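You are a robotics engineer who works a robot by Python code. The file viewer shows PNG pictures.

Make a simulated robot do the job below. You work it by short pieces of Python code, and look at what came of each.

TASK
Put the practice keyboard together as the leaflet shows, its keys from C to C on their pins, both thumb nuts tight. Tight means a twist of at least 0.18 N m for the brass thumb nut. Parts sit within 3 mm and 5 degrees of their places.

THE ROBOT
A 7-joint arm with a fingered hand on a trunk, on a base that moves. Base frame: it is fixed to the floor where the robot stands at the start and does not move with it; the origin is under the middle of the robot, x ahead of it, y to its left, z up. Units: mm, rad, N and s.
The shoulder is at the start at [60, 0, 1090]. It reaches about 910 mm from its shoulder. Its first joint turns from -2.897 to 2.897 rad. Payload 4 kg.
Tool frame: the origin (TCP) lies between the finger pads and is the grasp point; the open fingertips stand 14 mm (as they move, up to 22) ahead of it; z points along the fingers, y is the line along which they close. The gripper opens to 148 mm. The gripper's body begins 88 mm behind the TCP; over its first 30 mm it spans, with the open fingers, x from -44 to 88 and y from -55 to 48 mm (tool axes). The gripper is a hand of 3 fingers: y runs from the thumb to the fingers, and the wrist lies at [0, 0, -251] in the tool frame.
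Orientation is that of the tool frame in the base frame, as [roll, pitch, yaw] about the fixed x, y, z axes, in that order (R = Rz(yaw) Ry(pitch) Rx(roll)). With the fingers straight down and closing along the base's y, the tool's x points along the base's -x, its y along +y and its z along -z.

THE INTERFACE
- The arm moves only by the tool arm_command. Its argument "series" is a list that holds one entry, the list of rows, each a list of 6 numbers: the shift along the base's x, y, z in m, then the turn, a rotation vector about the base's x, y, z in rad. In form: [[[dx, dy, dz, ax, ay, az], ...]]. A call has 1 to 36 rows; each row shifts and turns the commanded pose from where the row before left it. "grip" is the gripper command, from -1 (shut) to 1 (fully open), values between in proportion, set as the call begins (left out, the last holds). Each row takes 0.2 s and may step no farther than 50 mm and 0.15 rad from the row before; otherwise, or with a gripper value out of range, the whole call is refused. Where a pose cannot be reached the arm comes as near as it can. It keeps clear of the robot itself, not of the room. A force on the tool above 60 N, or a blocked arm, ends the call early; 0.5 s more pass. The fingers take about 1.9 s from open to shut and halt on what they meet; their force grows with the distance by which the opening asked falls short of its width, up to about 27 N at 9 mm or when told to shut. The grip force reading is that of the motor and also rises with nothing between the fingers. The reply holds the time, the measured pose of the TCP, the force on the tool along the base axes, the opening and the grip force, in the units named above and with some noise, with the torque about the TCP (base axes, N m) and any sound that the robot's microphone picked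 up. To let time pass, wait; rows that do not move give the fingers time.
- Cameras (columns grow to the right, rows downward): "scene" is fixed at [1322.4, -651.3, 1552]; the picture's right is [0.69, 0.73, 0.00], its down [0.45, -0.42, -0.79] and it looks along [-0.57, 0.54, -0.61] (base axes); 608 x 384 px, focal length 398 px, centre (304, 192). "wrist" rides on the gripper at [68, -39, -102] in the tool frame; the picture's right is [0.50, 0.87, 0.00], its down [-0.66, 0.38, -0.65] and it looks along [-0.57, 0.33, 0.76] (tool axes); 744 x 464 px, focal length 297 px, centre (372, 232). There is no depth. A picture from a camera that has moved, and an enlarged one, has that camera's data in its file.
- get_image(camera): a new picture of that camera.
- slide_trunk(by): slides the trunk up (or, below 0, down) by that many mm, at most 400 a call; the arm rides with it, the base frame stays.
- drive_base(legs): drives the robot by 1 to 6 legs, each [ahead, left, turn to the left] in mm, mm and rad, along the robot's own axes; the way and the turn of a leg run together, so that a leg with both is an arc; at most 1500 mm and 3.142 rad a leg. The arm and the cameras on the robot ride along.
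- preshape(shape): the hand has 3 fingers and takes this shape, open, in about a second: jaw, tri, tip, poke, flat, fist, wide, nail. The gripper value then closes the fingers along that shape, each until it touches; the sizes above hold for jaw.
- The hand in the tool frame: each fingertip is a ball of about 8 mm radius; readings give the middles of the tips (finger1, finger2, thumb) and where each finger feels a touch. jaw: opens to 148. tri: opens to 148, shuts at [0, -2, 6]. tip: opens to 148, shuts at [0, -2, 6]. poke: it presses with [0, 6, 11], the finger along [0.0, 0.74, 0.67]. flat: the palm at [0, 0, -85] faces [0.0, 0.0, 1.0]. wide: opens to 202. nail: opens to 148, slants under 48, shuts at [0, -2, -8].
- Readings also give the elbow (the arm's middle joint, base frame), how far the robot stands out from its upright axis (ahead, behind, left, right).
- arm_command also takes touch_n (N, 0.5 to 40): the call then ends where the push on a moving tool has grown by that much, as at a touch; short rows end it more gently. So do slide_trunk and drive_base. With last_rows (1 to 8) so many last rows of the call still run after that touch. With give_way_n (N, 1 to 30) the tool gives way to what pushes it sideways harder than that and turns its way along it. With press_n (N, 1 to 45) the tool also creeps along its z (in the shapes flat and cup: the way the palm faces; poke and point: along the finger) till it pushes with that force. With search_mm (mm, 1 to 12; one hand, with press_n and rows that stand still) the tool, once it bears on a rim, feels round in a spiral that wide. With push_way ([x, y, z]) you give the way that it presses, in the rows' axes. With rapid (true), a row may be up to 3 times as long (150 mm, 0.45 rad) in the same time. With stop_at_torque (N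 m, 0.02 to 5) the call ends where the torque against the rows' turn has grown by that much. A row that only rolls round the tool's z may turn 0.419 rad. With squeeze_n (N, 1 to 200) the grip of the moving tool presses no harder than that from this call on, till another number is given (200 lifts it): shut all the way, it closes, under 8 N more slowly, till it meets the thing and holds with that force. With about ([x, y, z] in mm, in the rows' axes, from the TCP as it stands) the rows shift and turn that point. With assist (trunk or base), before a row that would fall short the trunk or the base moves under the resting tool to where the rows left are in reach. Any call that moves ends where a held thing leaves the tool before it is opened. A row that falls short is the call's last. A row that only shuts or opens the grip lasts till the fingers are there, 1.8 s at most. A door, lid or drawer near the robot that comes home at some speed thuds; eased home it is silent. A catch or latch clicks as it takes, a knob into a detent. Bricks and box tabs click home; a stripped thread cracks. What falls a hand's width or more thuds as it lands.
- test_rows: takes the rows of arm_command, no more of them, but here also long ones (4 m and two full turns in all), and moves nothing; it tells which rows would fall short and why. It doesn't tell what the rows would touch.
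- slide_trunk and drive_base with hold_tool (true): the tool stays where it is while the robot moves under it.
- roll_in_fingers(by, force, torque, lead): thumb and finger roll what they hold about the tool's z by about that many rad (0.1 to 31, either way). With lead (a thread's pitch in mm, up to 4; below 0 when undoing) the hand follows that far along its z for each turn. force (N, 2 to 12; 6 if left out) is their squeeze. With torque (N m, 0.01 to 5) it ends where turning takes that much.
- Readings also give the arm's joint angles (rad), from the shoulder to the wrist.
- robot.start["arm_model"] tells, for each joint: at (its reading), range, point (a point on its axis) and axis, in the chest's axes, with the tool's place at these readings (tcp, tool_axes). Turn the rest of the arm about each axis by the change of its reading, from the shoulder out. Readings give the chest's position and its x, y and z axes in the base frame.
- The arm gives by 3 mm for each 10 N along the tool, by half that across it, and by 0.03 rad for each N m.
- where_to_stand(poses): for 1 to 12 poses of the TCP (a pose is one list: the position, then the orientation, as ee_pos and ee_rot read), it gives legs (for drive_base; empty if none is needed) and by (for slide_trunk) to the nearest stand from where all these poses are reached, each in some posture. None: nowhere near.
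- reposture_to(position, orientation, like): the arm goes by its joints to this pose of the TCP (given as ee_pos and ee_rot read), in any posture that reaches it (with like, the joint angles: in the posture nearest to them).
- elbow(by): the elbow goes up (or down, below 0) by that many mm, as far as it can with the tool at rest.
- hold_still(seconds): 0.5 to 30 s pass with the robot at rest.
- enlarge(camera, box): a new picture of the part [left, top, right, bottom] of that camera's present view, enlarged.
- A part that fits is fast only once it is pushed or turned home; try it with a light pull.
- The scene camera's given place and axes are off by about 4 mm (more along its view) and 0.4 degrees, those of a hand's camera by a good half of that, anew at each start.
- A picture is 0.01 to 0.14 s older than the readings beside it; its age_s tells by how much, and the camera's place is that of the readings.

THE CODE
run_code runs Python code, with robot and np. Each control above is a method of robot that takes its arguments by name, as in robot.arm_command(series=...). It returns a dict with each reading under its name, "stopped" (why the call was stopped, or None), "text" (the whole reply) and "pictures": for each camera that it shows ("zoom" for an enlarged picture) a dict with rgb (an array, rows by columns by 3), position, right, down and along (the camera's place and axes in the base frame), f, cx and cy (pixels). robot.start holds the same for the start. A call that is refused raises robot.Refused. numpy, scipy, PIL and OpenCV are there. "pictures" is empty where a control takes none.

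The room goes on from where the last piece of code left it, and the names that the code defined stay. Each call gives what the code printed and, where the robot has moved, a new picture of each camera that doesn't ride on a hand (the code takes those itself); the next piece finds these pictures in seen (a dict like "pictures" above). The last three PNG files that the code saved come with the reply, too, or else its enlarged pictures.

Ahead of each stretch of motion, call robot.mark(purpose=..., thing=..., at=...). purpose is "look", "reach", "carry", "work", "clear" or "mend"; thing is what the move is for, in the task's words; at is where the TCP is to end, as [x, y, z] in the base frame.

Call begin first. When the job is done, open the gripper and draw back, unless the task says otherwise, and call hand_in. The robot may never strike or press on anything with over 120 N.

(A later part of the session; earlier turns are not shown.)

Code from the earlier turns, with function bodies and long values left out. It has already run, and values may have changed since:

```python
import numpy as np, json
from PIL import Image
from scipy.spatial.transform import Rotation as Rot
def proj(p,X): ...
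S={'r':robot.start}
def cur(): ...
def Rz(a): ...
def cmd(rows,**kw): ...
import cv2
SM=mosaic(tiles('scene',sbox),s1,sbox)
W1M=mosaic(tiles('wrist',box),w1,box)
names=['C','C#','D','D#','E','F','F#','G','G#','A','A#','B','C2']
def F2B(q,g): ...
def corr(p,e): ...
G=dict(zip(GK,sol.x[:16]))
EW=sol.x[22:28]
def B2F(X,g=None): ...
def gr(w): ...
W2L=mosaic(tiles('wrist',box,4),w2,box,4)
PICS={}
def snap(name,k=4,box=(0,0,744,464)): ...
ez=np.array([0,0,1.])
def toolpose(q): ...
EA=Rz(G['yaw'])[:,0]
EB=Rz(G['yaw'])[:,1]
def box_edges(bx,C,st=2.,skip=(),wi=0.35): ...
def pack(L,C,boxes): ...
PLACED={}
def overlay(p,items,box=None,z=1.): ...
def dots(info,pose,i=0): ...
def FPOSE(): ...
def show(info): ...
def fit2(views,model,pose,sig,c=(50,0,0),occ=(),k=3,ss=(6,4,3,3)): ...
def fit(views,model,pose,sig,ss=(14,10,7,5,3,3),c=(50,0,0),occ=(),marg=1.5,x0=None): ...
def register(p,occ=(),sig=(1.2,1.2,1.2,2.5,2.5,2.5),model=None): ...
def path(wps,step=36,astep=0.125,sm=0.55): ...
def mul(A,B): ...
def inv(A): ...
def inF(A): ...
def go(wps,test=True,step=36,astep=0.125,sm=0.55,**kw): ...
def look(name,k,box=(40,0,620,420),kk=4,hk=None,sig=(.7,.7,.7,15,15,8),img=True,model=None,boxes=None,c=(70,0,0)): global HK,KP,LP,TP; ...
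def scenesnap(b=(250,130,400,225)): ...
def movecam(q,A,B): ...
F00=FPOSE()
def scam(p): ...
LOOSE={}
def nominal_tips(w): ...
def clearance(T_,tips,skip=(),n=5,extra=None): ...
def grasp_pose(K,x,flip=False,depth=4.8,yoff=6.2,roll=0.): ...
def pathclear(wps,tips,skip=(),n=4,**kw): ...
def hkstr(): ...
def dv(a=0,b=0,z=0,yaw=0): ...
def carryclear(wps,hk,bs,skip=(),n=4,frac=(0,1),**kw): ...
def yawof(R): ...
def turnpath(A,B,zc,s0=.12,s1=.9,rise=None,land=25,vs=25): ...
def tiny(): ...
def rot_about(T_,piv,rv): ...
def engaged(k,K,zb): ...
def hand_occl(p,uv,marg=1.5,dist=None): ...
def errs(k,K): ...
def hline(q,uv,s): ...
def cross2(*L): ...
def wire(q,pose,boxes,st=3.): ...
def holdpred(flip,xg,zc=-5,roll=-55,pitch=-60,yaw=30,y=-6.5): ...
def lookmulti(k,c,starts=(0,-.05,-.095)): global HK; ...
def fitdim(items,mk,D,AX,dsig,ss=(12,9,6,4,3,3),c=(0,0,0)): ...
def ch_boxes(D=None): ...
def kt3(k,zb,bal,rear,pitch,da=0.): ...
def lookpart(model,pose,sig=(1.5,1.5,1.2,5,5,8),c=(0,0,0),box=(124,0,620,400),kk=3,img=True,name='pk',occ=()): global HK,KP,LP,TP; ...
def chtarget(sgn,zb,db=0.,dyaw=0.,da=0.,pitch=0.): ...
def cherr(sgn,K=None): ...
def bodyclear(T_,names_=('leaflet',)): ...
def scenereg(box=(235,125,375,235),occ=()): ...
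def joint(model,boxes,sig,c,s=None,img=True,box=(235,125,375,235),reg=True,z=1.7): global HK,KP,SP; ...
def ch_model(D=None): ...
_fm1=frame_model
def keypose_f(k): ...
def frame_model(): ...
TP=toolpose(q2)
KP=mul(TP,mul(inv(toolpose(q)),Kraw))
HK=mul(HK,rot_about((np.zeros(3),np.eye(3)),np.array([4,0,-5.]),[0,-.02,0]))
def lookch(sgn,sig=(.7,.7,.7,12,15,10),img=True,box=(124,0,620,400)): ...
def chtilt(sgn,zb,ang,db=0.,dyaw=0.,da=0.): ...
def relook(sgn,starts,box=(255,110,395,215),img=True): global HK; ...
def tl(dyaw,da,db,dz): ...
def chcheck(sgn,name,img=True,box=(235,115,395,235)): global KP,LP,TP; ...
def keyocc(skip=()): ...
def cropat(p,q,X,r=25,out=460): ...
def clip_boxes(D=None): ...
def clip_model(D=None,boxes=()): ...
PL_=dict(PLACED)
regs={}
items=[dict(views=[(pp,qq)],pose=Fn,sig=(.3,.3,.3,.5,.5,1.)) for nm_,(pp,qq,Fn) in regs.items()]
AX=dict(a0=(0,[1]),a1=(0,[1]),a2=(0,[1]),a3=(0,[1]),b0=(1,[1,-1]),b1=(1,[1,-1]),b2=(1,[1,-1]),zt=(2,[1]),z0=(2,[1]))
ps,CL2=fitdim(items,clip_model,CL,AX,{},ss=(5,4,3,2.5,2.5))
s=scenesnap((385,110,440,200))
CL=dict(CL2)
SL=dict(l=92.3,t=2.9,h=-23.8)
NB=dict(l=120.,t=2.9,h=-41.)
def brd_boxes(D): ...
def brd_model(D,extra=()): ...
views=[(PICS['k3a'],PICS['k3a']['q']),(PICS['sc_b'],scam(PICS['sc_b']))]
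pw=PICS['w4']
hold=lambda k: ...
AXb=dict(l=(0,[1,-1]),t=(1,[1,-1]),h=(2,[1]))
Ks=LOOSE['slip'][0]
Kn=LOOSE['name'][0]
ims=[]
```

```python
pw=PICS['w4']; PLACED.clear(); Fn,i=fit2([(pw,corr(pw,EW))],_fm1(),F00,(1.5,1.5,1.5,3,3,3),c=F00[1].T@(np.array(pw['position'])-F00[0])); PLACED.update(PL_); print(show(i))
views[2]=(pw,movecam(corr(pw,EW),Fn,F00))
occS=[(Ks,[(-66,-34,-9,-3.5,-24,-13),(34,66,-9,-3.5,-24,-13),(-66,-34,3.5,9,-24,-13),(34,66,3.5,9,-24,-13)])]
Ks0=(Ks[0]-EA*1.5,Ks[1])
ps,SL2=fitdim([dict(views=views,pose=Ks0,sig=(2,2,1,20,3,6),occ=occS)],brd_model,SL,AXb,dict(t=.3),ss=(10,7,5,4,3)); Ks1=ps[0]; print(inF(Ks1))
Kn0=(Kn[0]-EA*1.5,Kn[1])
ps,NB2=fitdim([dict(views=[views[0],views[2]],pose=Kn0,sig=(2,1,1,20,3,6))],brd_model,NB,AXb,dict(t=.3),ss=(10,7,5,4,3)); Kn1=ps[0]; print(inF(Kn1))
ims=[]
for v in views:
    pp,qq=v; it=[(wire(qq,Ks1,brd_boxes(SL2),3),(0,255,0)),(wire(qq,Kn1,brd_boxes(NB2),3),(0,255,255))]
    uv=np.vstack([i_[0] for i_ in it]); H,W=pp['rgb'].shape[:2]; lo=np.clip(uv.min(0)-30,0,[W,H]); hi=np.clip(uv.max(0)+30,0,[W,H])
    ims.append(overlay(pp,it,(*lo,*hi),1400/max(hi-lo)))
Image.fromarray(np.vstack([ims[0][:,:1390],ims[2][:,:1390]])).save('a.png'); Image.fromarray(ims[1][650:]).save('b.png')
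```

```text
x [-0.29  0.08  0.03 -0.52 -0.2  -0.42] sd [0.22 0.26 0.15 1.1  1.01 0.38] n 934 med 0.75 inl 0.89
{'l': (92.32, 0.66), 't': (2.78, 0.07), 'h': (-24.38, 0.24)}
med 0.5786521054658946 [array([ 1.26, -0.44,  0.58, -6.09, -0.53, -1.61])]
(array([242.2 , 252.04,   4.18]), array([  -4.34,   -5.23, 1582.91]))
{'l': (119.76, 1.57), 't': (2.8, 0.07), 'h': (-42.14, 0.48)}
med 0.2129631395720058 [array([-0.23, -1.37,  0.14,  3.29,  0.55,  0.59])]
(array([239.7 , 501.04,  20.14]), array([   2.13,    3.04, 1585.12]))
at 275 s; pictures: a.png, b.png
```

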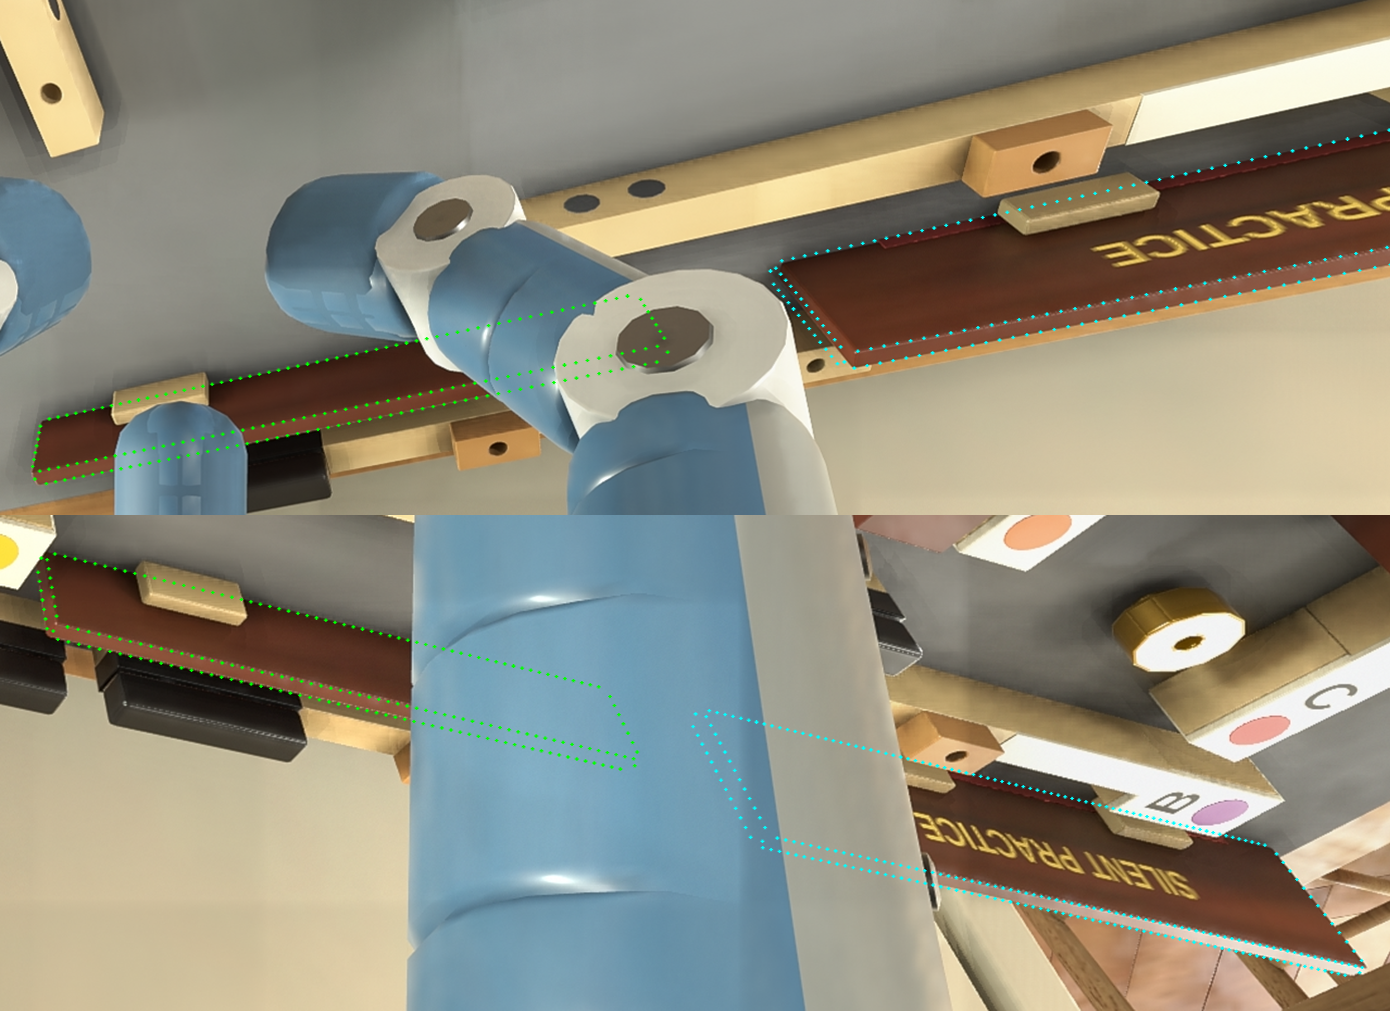

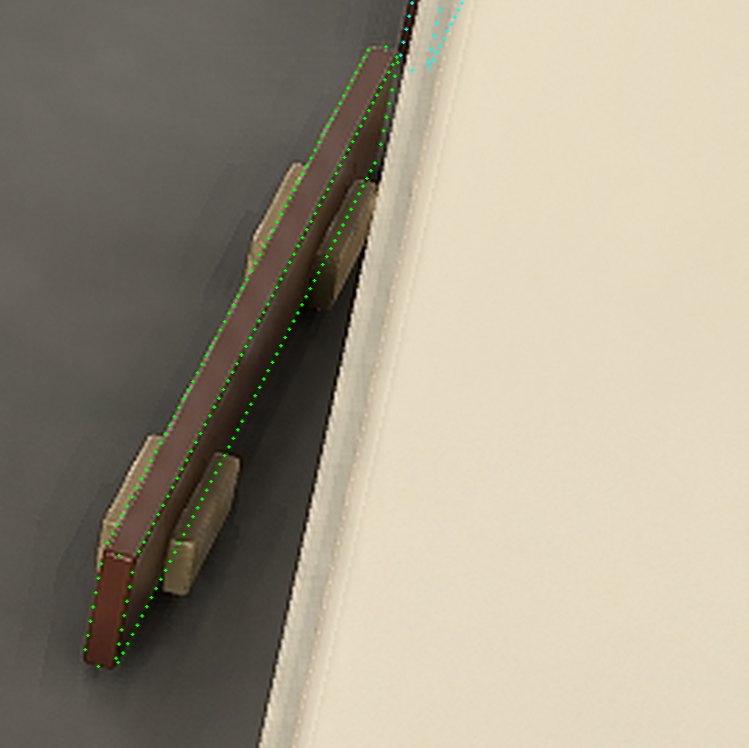

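```python
SL=dict(l=92.3,t=2.8,h=-24.5); NB=dict(l=120.,t=2.8,h=-42.)
Ks=(Ks1[0],Rz(G['yaw']+90.72)); Kn=(Kn1[0]+ez*.8,Rz(G['yaw']+90.8))
HOLD=lambda h:[(-66,-34,-10,-3.5,h,h+11),(34,66,-10,-3.5,h,h+11),(-66,-34,3.5,10,h,h+11),(34,66,3.5,10,h,h+11)]
LOOSE['slip']=(Ks,brd_boxes(SL)); LOOSE['name']=(Kn,brd_boxes(NB)); LOOSE['holdS']=(Ks,HOLD(-24.8)); LOOSE['holdN']=(Kn,HOLD(-41.6))
for roll in (2,0,-2):
    Tg=grasp_pose(Ks,0,flip=False,depth=4,yoff=4.5,roll=roll); wps=turnpath(TP,Tg,104,rise=12,land=36,s0=.1,s1=.88)
    print(roll,B2F(Tg[0]),yawof(Tg[1]),pathclear(wps,nominal_tips(24),n=3),robot.test_rows(series=[path(wps,42,.14)])['text'][:200])
```

```text
2 [246.88 252.1    5.52] -89.28 [('slip/f1', 3.6), ('slip/f2', 4.7), ('holdS/f1', 11.3)] would fall short: row 12, 13 (row 12: the arm is stretched; short by 12.0 mm and 0.035 rad; no clear posture reaches the last pose from here; it does with the base 100.0 mm ahead and 0.0 to the left; 
0 [246.7  252.09   5.68] -89.28 [('slip/f1', 3.6), ('slip/f2', 5.0), ('holdS/f1', 11.5)] every row is in reach
fingertips at the last pose, as now bent (base frame): [[821.0, 319.0, 852.0], [839.0, 266.0, 852.0], [780.0, 274.0, 852.0]]
-2 [246.5  252.09   5.83] -89.28 [('slip/f1', 3.6), ('slip/f2', 5.2), ('slip/th', 10.1)] every row is in reach
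fingertips at the last pose, as now bent (base frame): [[821.0, 319.0, 853.0], [839.0, 266.0, 853.0], [780.0, 275.0, 851.0]]
at 275 s; pictures: scene
```

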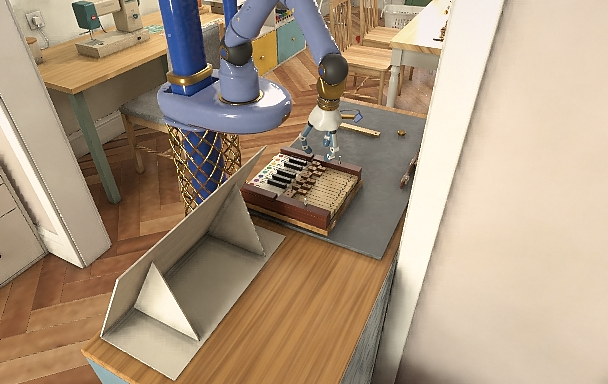

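```python
Tg=grasp_pose(Ks,0,flip=False,depth=4,yoff=4.5,roll=-1); print(clearance(Tg,nominal_tips(24),n=8)); print(B2F(Tg[0]+np.array(nominal_tips(24))@Tg[1].T))
H=(Tg[0]+ez*20,Tg[1]); wps=turnpath(TP,H,100,rise=12,land=25,s0=.1,s1=.8)
robot.mark(purpose='reach',thing='key slip',at=list(Tg[0]))
r=go(wps,grip=gr(24),step=42,astep=.14); print(r['fingertips'])
lookpart(brd_model(SL),Ks,sig=(1.5,1.5,1.2,15,4,6),occ=[LOOSE['holdS']],box=(124,0,620,440)); print(inF(KP))
```

```text
[('slip/f2', 3.6), ('holdS/f1', 11.6), ('holdS/f2', 11.6), ('mat/th', 11.9), ('name/f1', 79.7), ('cheekL/th', 132.6), ('board/th', 135.2), ('holdN/f1', 138.6)]
[[256.48 269.54  -0.07]
 [256.92 234.9   -0.07]
 [226.71 251.84  -0.59]]
t 278.7 pos [814.8, 287.6, 875.3] rot [3.126, 0.003, 1.917] F [0.4, -0.6, -0.2] M [-0.02, -0.01, -0.02] w 24.3 gf 0.1 stop None
   rows 15 joints [0.101, 1.354, 0.124, 0.346, -0.124, 1.428, -0.07]
[[17.7, 10.1, 5.7], [-16.8, 10.4, 5.9], [0.2, -20.3, 5.8]]
x [ 0.94  0.52  0.08 -9.   -0.62  2.3 ] sd [0.99 0.21 0.72 3.35 3.67 1.1 ] n 279 med 0.27 inl 0.91 0.78 in hand [ 0.14 -6.05 20.43] [ 7.57  1.98 -0.59]
(array([241.67, 252.97,   4.26]), array([  -6.54,   -7.61, 1585.65]))
at 279 s; pictures: scene, a.png
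```

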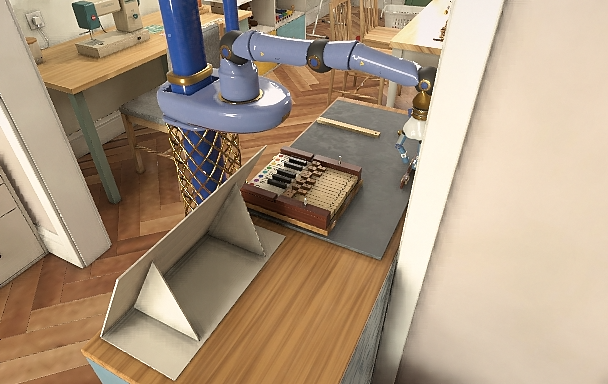

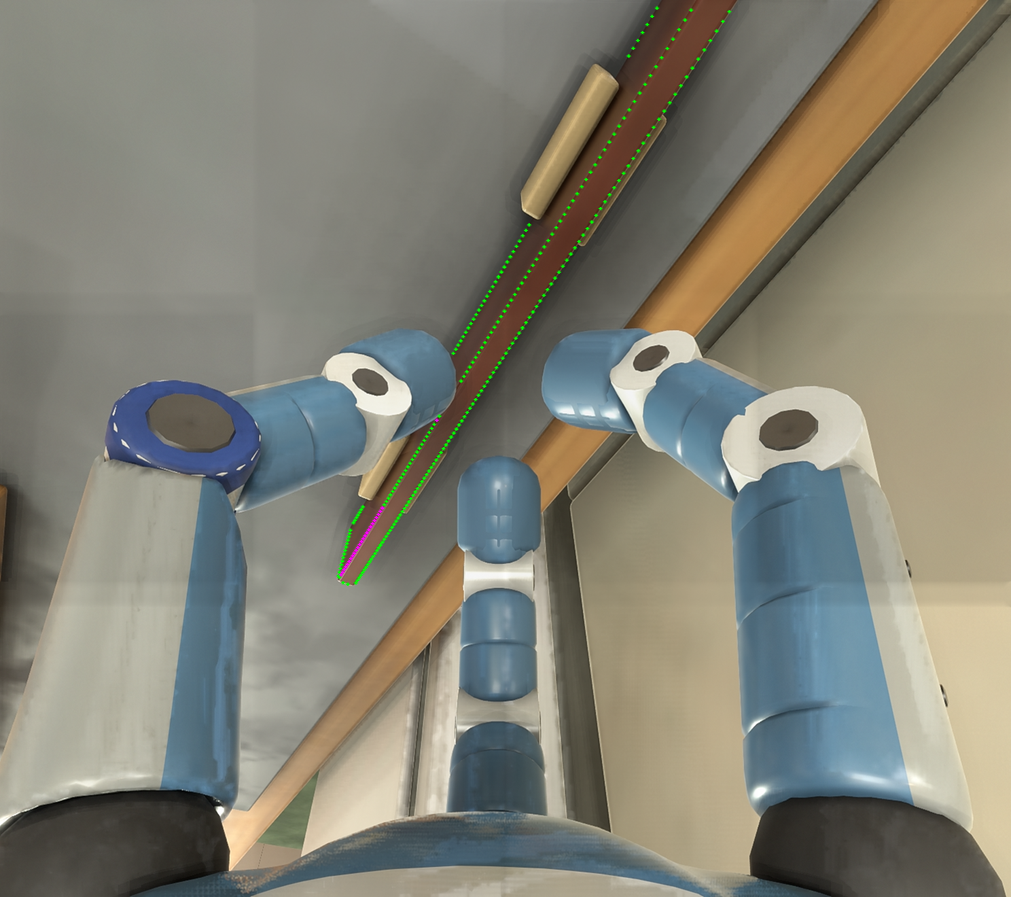

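```python
print(S['r']['ee_pos'],cur()[0],TP[0])
Ks2=(KP[0],Ks[1])
Tg=grasp_pose(Ks2,0,flip=False,depth=4.2,yoff=4.6,roll=-.8)
r=go([TP,(Tg[0]+ez*10,Tg[1]),(Tg[0],Tg[1],7)],step=10); print(r['fingertips'],r.get('touch'))
lookpart(brd_model(SL),Ks2,sig=(1.5,1.5,1.2,15,4,6),occ=[LOOSE['holdS']],box=(124,0,620,440)); print(inF(KP))
```

```text
[814.8, 287.6, 875.3] [814.8 287.6 875.3] [815.08 288.03 874.93]
t 280.1 pos [814.0, 285.5, 858.0] rot [3.128, 0.003, 1.917] F [-0.1, 0.2, 0.3] M [-0.01, -0.01, -0.01] w 24.3 gf 0.1 stop None
   rows 4 joints [0.106, 1.356, 0.122, 0.398, -0.122, 1.375, -0.068]
[[17.7, 10.1, 5.7], [-16.8, 10.4, 5.9], [0.2, -20.3, 5.8]] None
x [-1.31 -0.22  0.57  2.3   0.3  -0.16] sd [1.01 0.22 0.63 3.31 3.53 1.22] n 297 med 0.57 inl 0.92 0.82 in hand [-0.04 -4.23  2.98] [17.01  1.78  0.15]
(array([241.91, 251.66,   4.83]), array([   1.56,    2.05, 1583.2 ]))
at 280 s; pictures: scene, a.png
```

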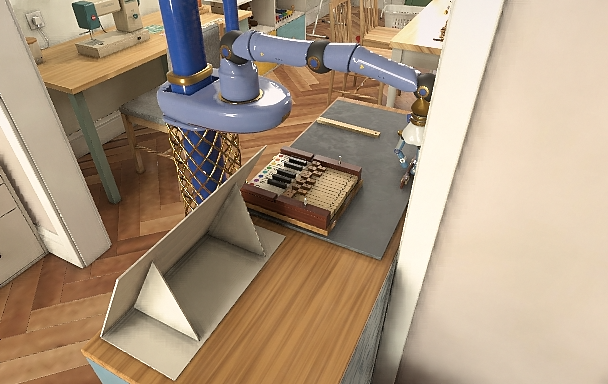

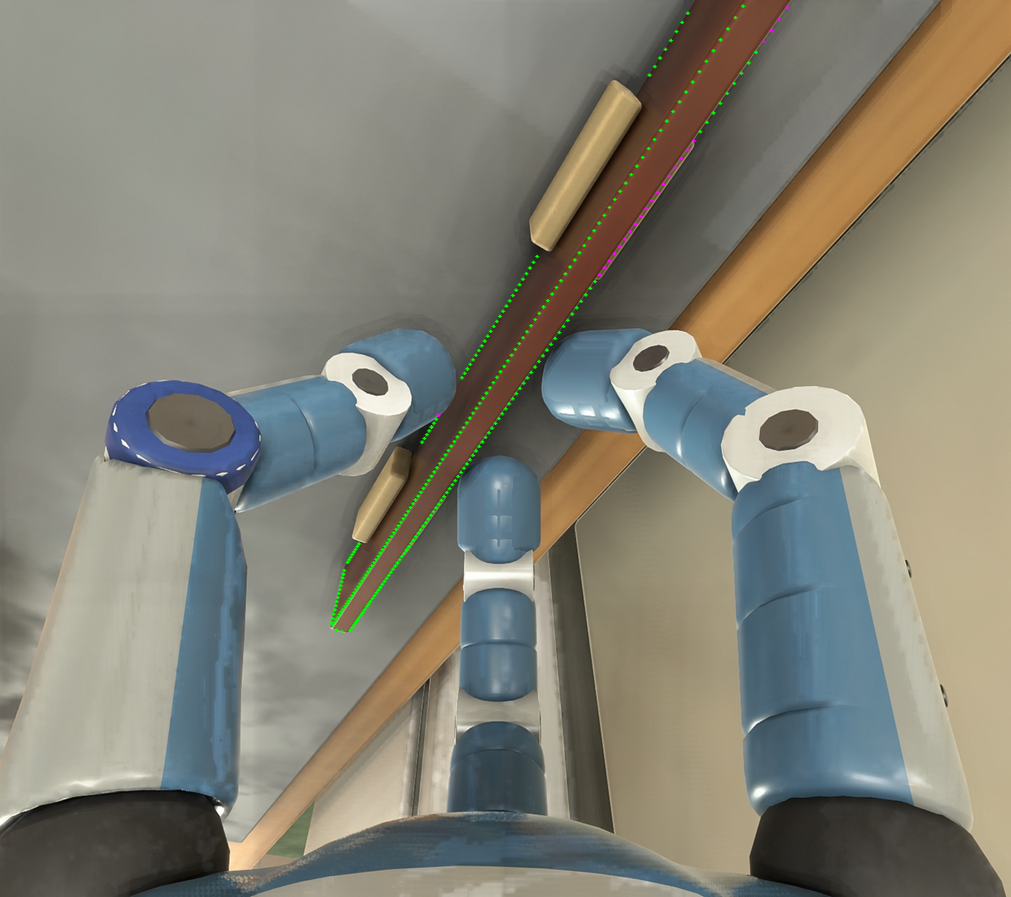

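```python
r=cmd([dv(0,0,-2.1)]+[[0]*6]*6,grip=-1,squeeze_n=10); print(r['fingertips'],r['touch'])
HK=(HK[0]-[0,0,2.1],HK[1])
lookpart(brd_model(SL),None,sig=(1,1.5,1.2,50,8,15),occ=[LOOSE['holdS']],box=(124,0,620,440),c=(0,0,-4)); print(inF(KP))
```

```text
t 281.7 pos [814.1, 286.2, 855.5] rot [3.128, 0.003, 1.917] F [-0.9, 0.2, -0.7] M [-0.03, 0.01, -0.01] w 3.5 gf 10.6 stop None
[[6.7, 5.2, 5.1], [-5.1, 5.1, 5.1], [-0.1, -12.3, 6.3]] [[5.0, 2.4, 5.4], [-2.5, 2.1, 4.9], [0.3, -7.8, 6.5]]
x [-0.37 -0.55  0.33 -7.39 -3.86  0.74] sd [0.86 0.2  0.59 3.65 5.3  1.82] n 266 med 0.67 inl 0.95 0.83 in hand [-0.42 -3.7   0.55] [ 9.62  5.65 -0.55]
(array([241.83, 251.55,   6.32]), array([  -1.06,   -8.27, 1584.6 ]))
at 282 s; pictures: scene, a.png
```

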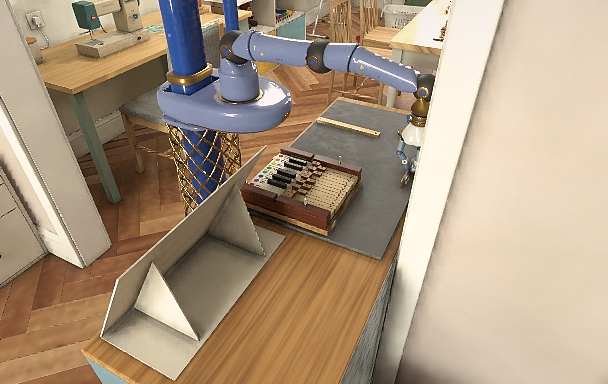

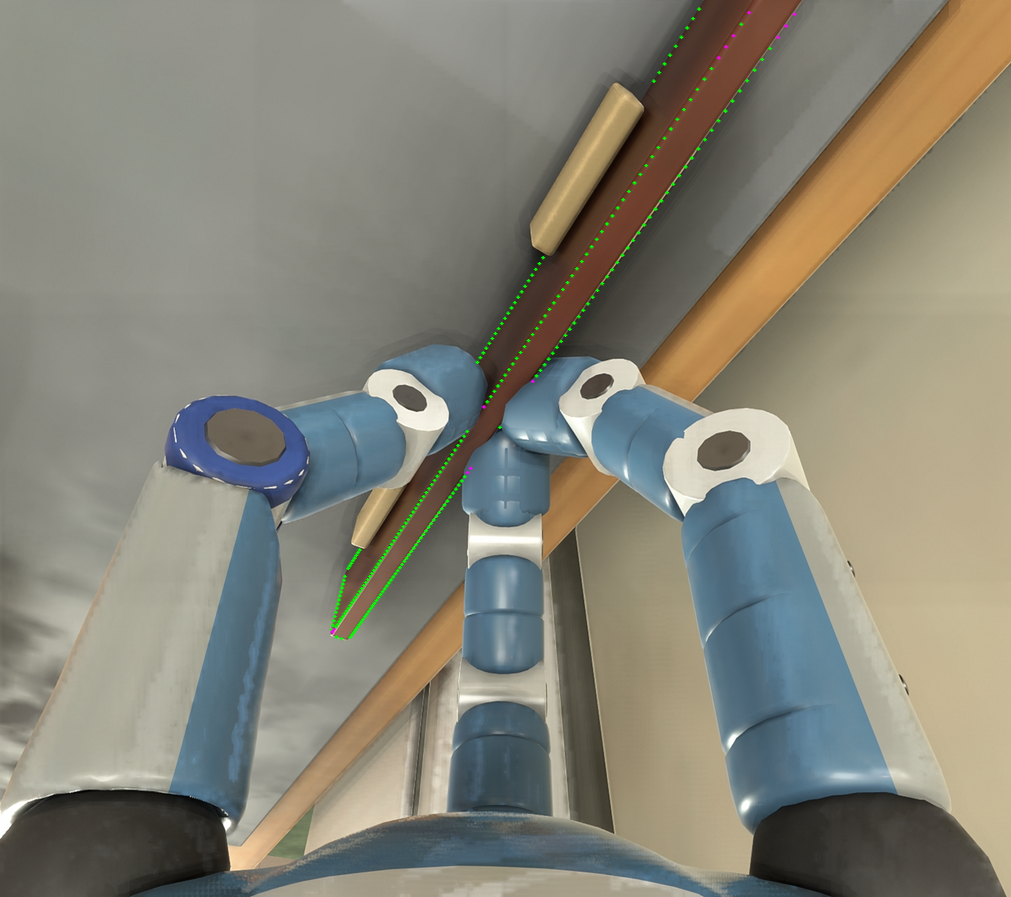

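```python
LOOSE.pop('slip'); HELD='slip'
AS=(CL['a1']+CL['a2'])/2; print(AS,CL)
HK=(HK[0],Rot.from_rotvec([-.04,0,0]).as_matrix()@np.diag([1,-1,-1.]))
def brdtarget(D,a0,zb,da=0.,db=0.,dyaw=0.,lean=0.,dip=0.):
    """lean>0: top toward the robot; dip>0: right end lower"""
    K=mul(FPOSE(),(np.array([a0+da,db,zb-D['h']]),Rz(90))); piv=F2B([a0+da,db,zb],G)
    K=rot_about(K,piv,ez*dyaw-EB*lean+EA*dip); return mul(K,inv(HK))
def brderr(D,a0,K=None,e=None):
    O,R=mul(inv(FPOSE()),K or KP); e=e or D['l']
    Lf=O+R@[e,0,D['h']]-[a0,e,0]; Rt=O+R@[-e,0,D['h']]-[a0,-e,0]; rv=Rot.from_matrix(R@Rz(-90)).as_rotvec()*1000
    print('left',Lf,'right',Rt,'dip %.1f lean %.1f yaw %.1f'%(rv[0],-rv[1],rv[2])); return Lf,Rt,rv
Tg=brdtarget(SL,AS,22); wps=turnpath(TP,Tg,112,s0=.1,s1=.95,land=20,rise=45)
wps[1]=(wps[1][0],wps[1][1],18)
print(B2F(Tg[0]),yawof(Tg[1]),carryclear(wps,HK,brd_boxes(SL),n=4),pathclear(wps,r['fingertips'],n=3)); print(robot.test_rows(series=[path(wps,38,.135)])['text'])
```

```text
-140.625 {'a0': -148.9827550785047, 'a1': -144.15, 'a2': -137.1, 'a3': -132.3031280812312, 'b0': 77.46344425356529, 'b1': 92.91769529339979, 'b2': 94.47504525635189, 'zt': 13.5, 'z0': 0.0}
[-136.91    0.42   46.9 ] -90.00000000000001 [('cheekL', 6.8), ('cheekR', 8.3), ('key C', 15.9), ('key D', 15.9)] [('key F/f1', 5.2), ('key G/f2', 5.3), ('key E/f1', 13.4)]
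every row is in reach
fingertips at the last pose, as now bent (base frame): [[537.0, -69.0, 891.0], [540.0, -79.0, 891.0], [522.0, -80.0, 891.0]]
at 282 s; pictures: scene
```

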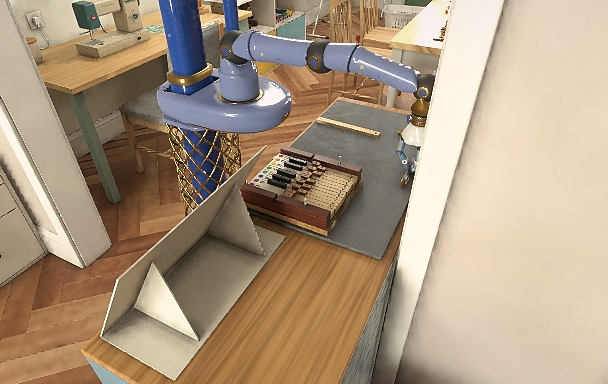

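```python
wps=turnpath(TP,Tg,112,s0=.1,s1=.985,land=32,rise=45); wps[1]=(wps[1][0],wps[1][1],18)
robot.mark(purpose='carry',thing='key slip',at=list(brdtarget(SL,AS,8)[0]))
r=go(wps,step=38,astep=.135); print(r['fingertips'])
_fm2=frame_model
def frame_model():
    f2=_fm2()
    def f(C):
        P,T_,W,I=f2(C); ob=[b for k in PLACED if k not in names for b in PLACED[k]]+[(-130,130,-93.5,93.5,10,28.4)]
        P2,T2,W2,I2=clip_model(CL,ob)(C)
        return np.vstack([P,P2]),np.vstack([T_,T2]),np.r_[W,W2*.5],np.r_[I,I2+3000]
    return f
def lookbrd(D,a0,sig=(.7,.7,.7,12,10,10),img=True,box=(124,0,620,440),model=None):
    look('h','brd',sig=sig,c=(0,0,-4),box=box,img=img,model=model or brd_model(D),boxes=brd_boxes(D)); print(hkstr())
    if not img: tiny()
    return brderr(D,a0)
lookbrd(SL,AS,sig=(1,1.2,1.,50,15,25))
s=scenereg((228,130,320,215),occ=[(KP,brd_boxes(SL))]); SP=s
Image.fromarray(overlay(s,dots(s['i'],s['Fn'])+[(wire(s['q'],KP,brd_boxes(SL),2),(0,255,255))],None,2.3)).save('b.png')
```

```text
t 286.0 pos [535.3, -76.6, 895.3] rot [-3.101, -0.002, 1.901] F [0.4, -0.5, -0.5] M [0.01, 0.04, 0.01] w 3.7 gf 10.0 stop None
   rows 20 joints [0.829, 0.489, 0.019, 1.974, -0.054, 0.71, -0.764]
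[[6.7, 5.2, 5.1], [-5.1, 5.1, 5.1], [0.7, -12.4, 7.0]]
part  x [  0.37   0.57   1.25 -48.14 -10.92   3.69] sd [0.84 0.15 0.51 2.42 5.4  1.33] n 327 med 0.41 inl 0.90 0.74
frame x [-0.28  0.34  2.37  0.38 -0.1  -1.96] sd [0.16 0.24 0.25 1.44 1.05 0.76] n 286 med 0.66 inl 0.79 0.72
in hand [-0.1  -4.51 -0.66] [-88.14  10.85  -3.91]
left [ 0.67 -0.04 22.57] right [ 1.31 -0.03 19.82] dip 15.0 lean 48.7 yaw 3.2
scene frame x [-0.34  0.66  0.13  0.08  0.04  0.11] sd [0.33 0.57 0.45 0.68 0.67 1.92] n 422 med 0.39 inl 0.89
at 286 s; pictures: scene, a.png, b.png
```

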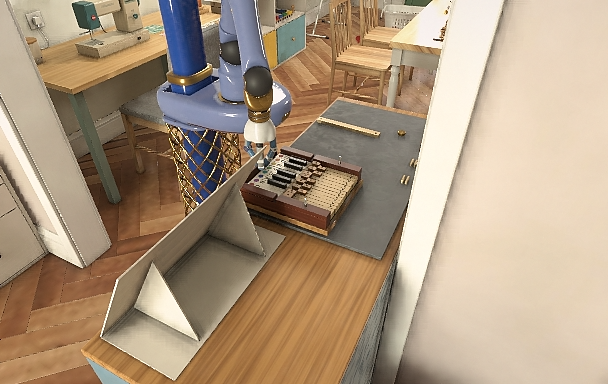

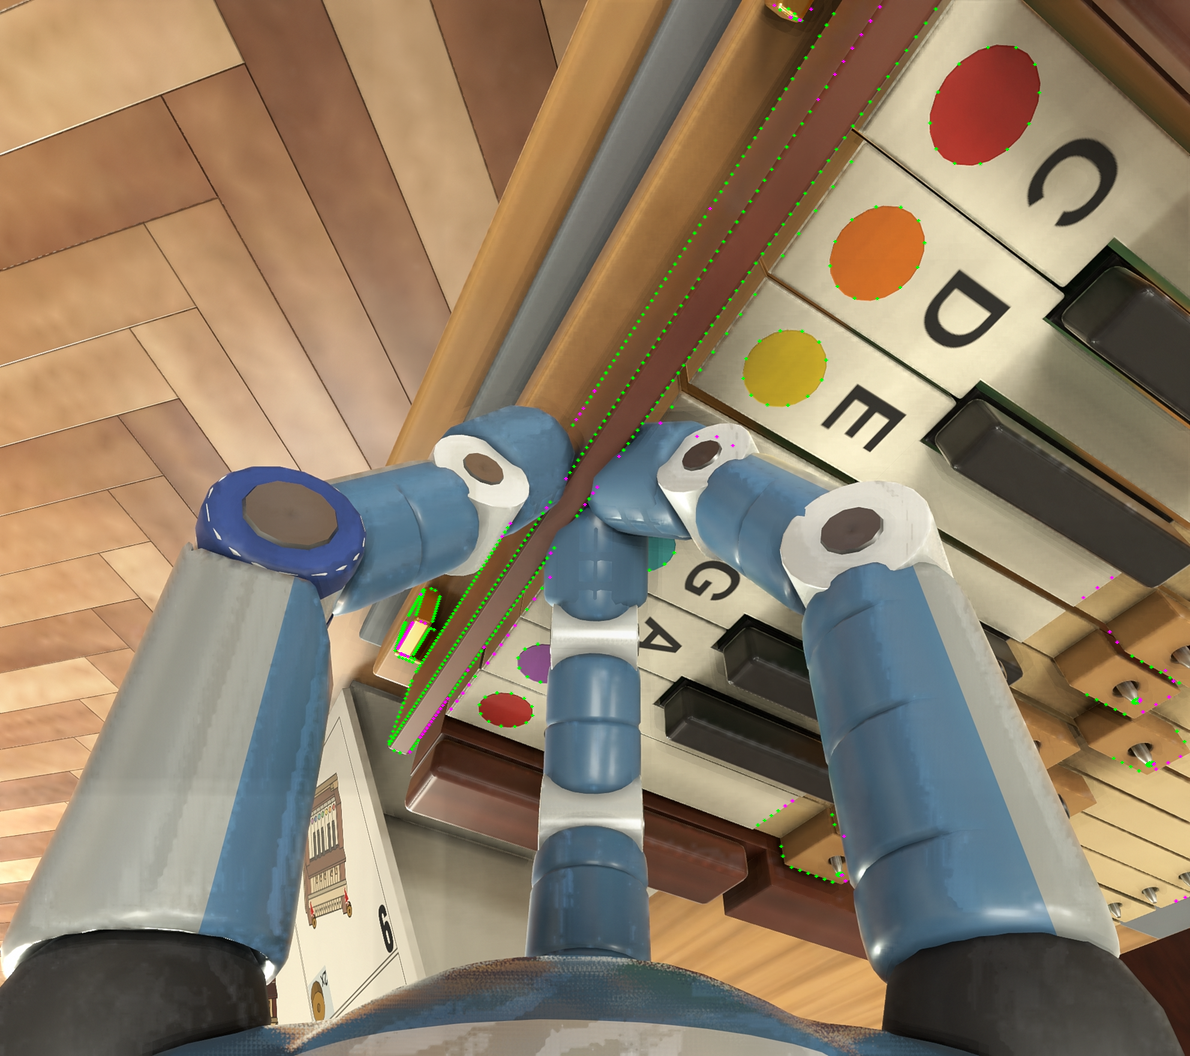

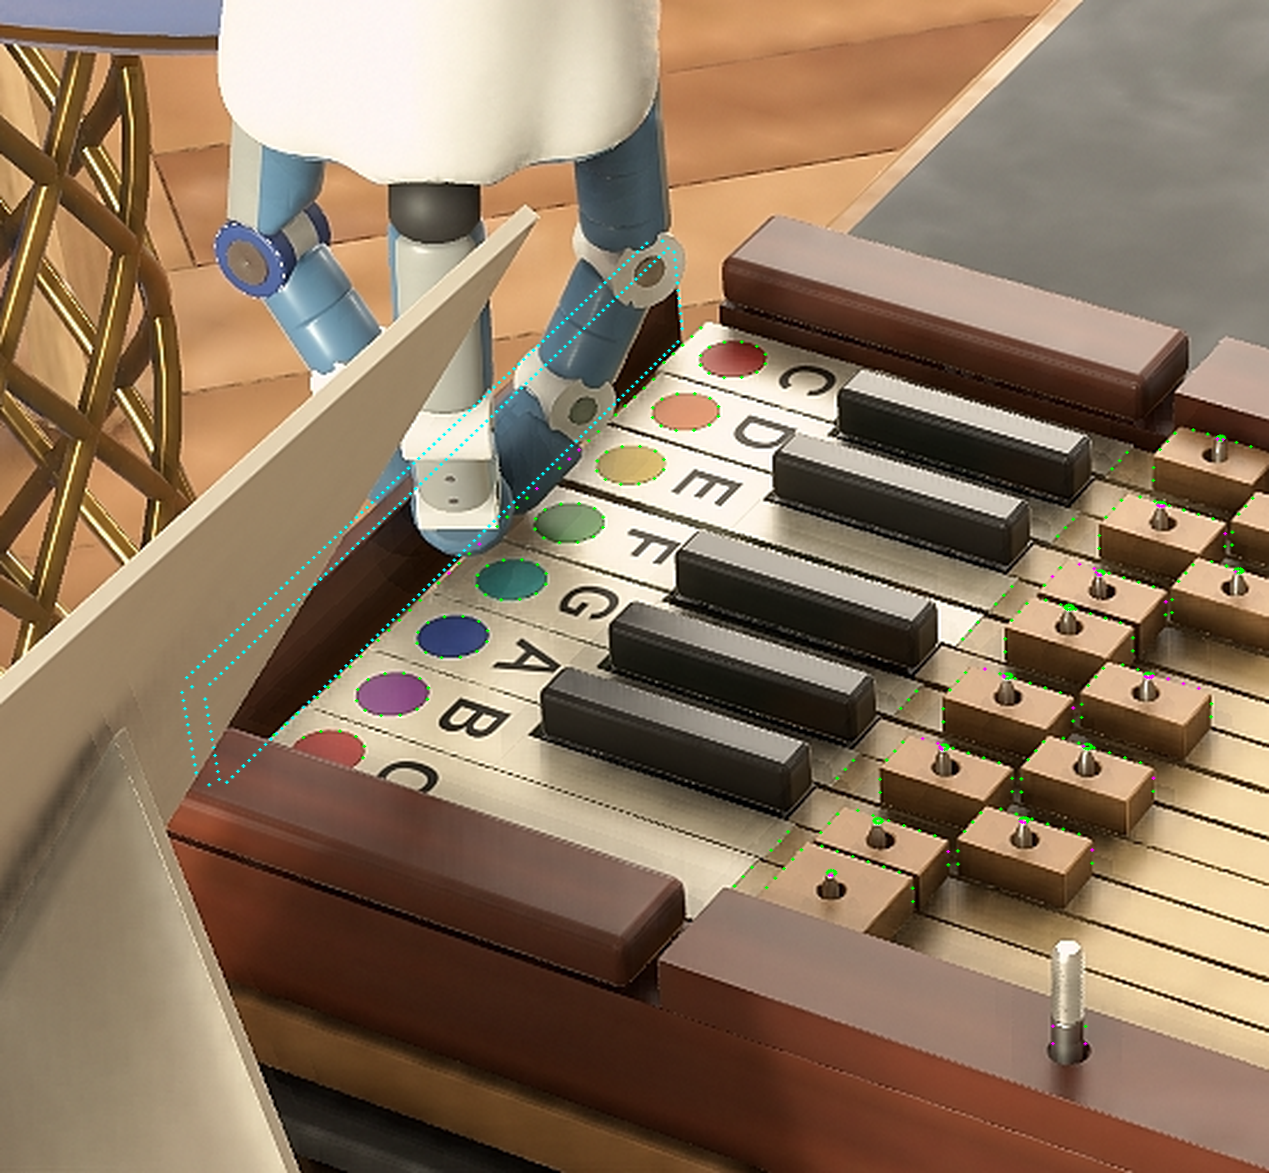

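```python
p=LP; q=p['q']
Rb=np.diag([1,-1,-1.]); 
def hkmake(x,y,z,roll,pitch,yaw): return np.array([x,y,z],float),Rot.from_rotvec(np.array([roll,pitch,yaw])/1000).as_matrix()@Rb
for z0,sz in ((.7,.25),(.7,1.),(-.6,.25),(1.5,.25)):
    K0=mul(TP,hkmake(-.2,-4.2,z0,-85,3,-3))
    K,i=fit([(p,q)],brd_model(SL),K0,(.7,1,sz,30,4,8),ss=(8,6,4,3,3),c=(0,0,-4)); HK=mul(inv(TP),K); print(z0,sz,show(i),hkstr()); brderr(SL,AS,K)
    if z0==.7 and sz==.25: Kb,ib=K,i
q0=corr(p,EW); q2,inf=register(p,occ=[(Kb,brd_boxes(SL))])
it=dots(ib,Kb)+dots(inf,inf['pose'])
a=overlay(p,it,(580,880,880,1320),2.3); b=overlay(p,it,(1180,0,1620,440),2.3)
Image.fromarray(np.hstack([a,b])).save('a.png')
```

```text
0.7 0.25 x [-0.07 -0.13  0.14  2.45 -0.83 -1.2 ] sd [0.5  0.06 0.23 1.8  3.07 0.73] n 323 med 0.56 inl 0.77 in hand [-0.27 -4.08  0.55] [-82.54   3.87  -1.84]
left [ 1.11 -0.37 20.7 ] right [ 1.36 -0.37 19.23] dip 8.0 lean 43.1 yaw 1.3
0.7 1.0 x [ 0.37  0.09  1.06 -1.09 -2.26 -0.54] sd [0.61 0.11 0.45 2.25 3.24 0.78] n 325 med 0.50 inl 0.85 in hand [ 0.16 -4.38 -0.35] [-86.09   5.28  -2.55]
left [ 0.86  0.08 21.74] right [ 1.25  0.09 20.01] dip 9.4 lean 46.7 yaw 1.9
-0.6 0.25 x [ 0.58  0.26  0.02 -2.12 -3.05 -0.35] sd [0.5  0.06 0.22 1.73 3.05 0.72] n 328 med 0.49 inl 0.88 in hand [ 0.37 -4.47 -0.6 ] [-87.12   6.06  -2.78]
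left [ 0.78  0.31 22.07] right [ 1.22  0.32 20.2 ] dip 10.2 lean 47.7 yaw 2.1
1.5 0.25 x [-0.54 -0.35  0.2   4.84 -0.08 -1.85] sd [0.54 0.06 0.23 1.86 3.17 0.74] n 323 med 0.60 inl 0.76 in hand [-0.74 -3.84  1.27] [-80.16   3.15  -1.16]
left [ 1.32 -0.86 19.9 ] right [ 1.45 -0.86 18.56] dip 7.2 lean 40.7 yaw 0.6
at 286 s; pictures: a.png
```

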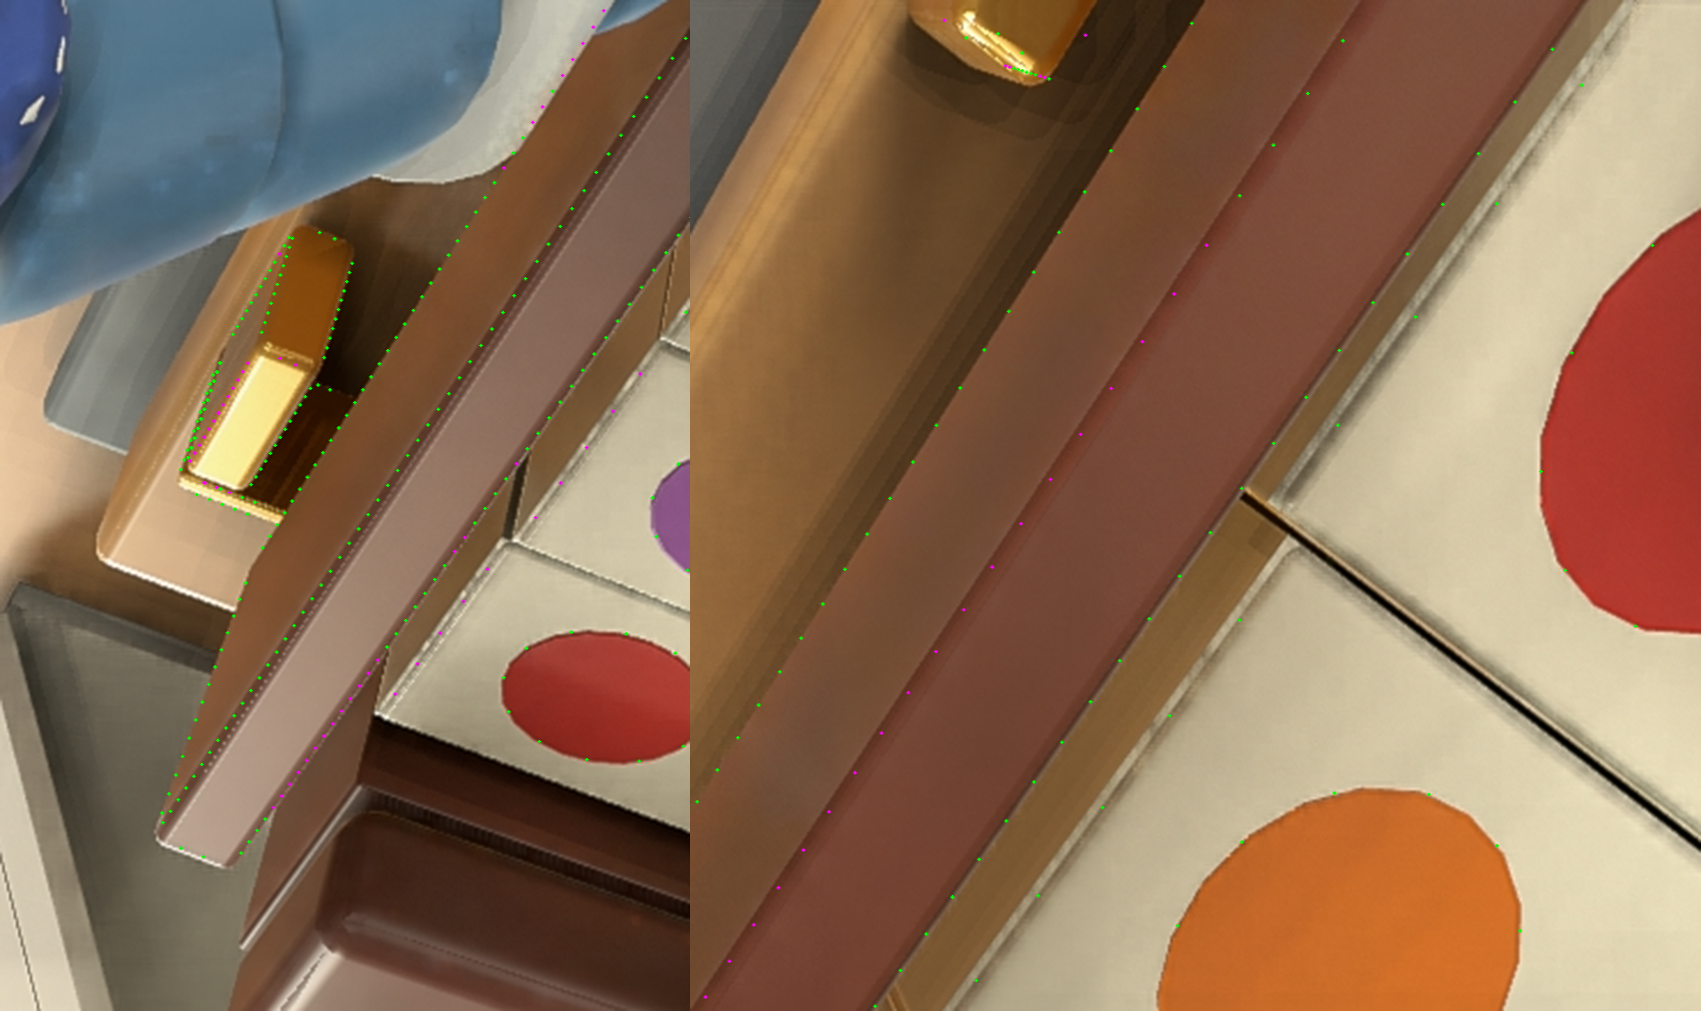

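```python
KP=Kb; HK=mul(inv(TP),KP); HKS=HK
Tg=brdtarget(SL,AS,15.6,da=.15,db=-.1,lean=.045,dip=.006)
r=go([TP,(Tg[0]+ez*1.5,Tg[1]),Tg],step=3,astep=.04,touch_n=3)
def lookbrd(D,a0,sig=(.4,.5,.25,15,4,5),img=True,box=(124,0,620,440),model=None):
    global TP,HK,KP,LP
    p=snap('h',4,box); LP=p; q=corr(p,EW); model=model or brd_model(D)
    K,ik=fit2([(p,q)],model,mul(toolpose(q),HK),sig,c=(0,0,-4)); HK=mul(inv(toolpose(q)),K)
    q2,inf=register(p,occ=[(K,brd_boxes(D))]); TP=toolpose(q2); KP=mul(TP,HK)
    print('part ',show(ik),round(ik['sc'],2)); print('frame',show(inf),round(inf['sc'],2)); print(hkstr())
    p['it']=dots(ik,K)+dots(inf,inf['pose'])
    if img: Image.fromarray(overlay(p,p['it'],None,.6)).save('a.png')
    else: tiny()
    return brderr(D,a0)
lookbrd(SL,AS,img=False)
```

```text
t 287.1 pos [534.4, -76.3, 890.4] rot [-3.107, 0.005, 1.901] F [0.2, -0.2, -0.7] M [0.03, 0.0, -0.01] w 3.7 gf 9.7 stop None
   rows 3 joints [0.826, 0.49, 0.017, 1.986, -0.058, 0.686, -0.759]
part  x [-0.04  0.07  0.13 -1.22 -1.66  0.26] sd [0.35 0.06 0.21 1.71 2.79 0.66] n 324 med 0.42 inl 0.77 0.77
frame x [-0.11  0.04  0.21 -0.68  0.13 -1.16] sd [0.14 0.24 0.25 1.44 1.03 0.76] n 289 med 0.66 inl 0.78 0.74
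in hand [-0.32 -4.17  0.42] [-83.76   5.52  -2.17]
left [ 1.06  0.14 16.21] right [ 1.11  0.1  15.99] dip 1.2 lean 49.5 yaw 0.3
at 287 s; pictures: scene, t.png
```

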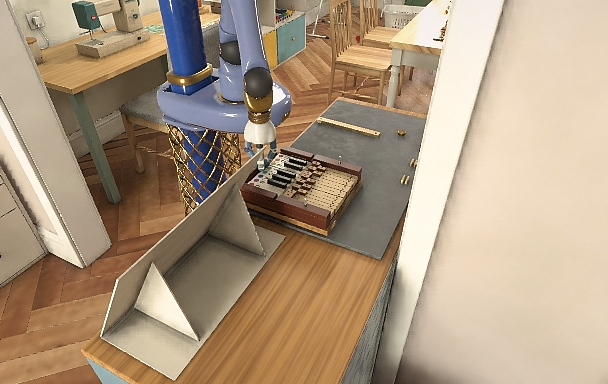

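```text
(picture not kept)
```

```python
r=cmd([dv(-1.0,0,-1.2)],touch_n=3)
lookbrd(SL,AS,img=False)
```

```text
t 287.7 pos [532.8, -77.3, 891.3] rot [-3.107, 0.005, 1.901] F [-0.1, -0.1, 0.3] M [-0.03, 0.01, -0.01] w 3.7 gf 10.3 stop None
part  x [-0.04  0.02  0.14 -0.53 -1.78  0.54] sd [0.35 0.06 0.21 1.79 2.8  0.66] n 325 med 0.56 inl 0.67 0.76
frame x [ 0.4   0.88  0.62  0.53  1.73 -0.73] sd [0.15 0.23 0.26 1.44 1.07 0.79] n 264 med 0.71 inl 0.79 0.71
in hand [-0.36 -4.2   0.29] [-84.29   7.28  -2.78]
left [-0.8  -0.02 16.3 ] right [-0.44 -0.07 15.75] dip 3.0 lean 50.1 yaw 1.9
at 288 s; pictures: scene, t.png
```

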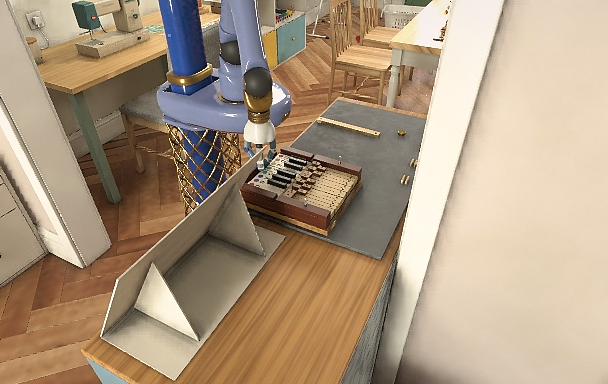

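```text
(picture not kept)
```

```python
r=cmd([dv(.3,0,-2),dv(0,0,-2.5),dv(0,0,-2.5)],touch_n=3); print(r['fingertips'],r['touch'])
HK=HKS
lookbrd(SL,AS,sig=(.5,.7,.4,25,20,8),img=True)
```

```text
t 288.9 pos [532.8, -76.8, 888.2] rot [-3.105, 0.006, 1.9] F [0.1, 0.3, 0.8] M [0.02, 0.0, 0.03] w 3.8 gf 10.0 stop stopped in row 3: the force on the tool changed by as much as was asked; the commanded pose now lies on the row's line, as far along as the tool got
[[6.7, 5.2, 5.1], [-5.1, 5.1, 5.1], [0.7, -12.4, 7.0]] [None, None, [-0.7, -7.4, 6.1]]
part  x [-0.1  -0.19  0.15 17.09  3.87 -0.49] sd [0.46 0.08 0.32 1.94 4.43 1.05] n 324 med 0.31 inl 0.81 0.79
frame x [ 0.13  0.75  0.87  0.56  0.78 -1.09] sd [0.14 0.23 0.26 1.43 1.05 0.79] n 243 med 0.60 inl 0.81 0.7
in hand [-0.35 -3.83  0.38] [-65.45   0.01  -1.22]
left [-0.96 -0.29 12.78] right [-0.93 -0.26 13.5 ] dip -4.0 lean 31.4 yaw 0.4
at 289 s; pictures: scene, a.png
```

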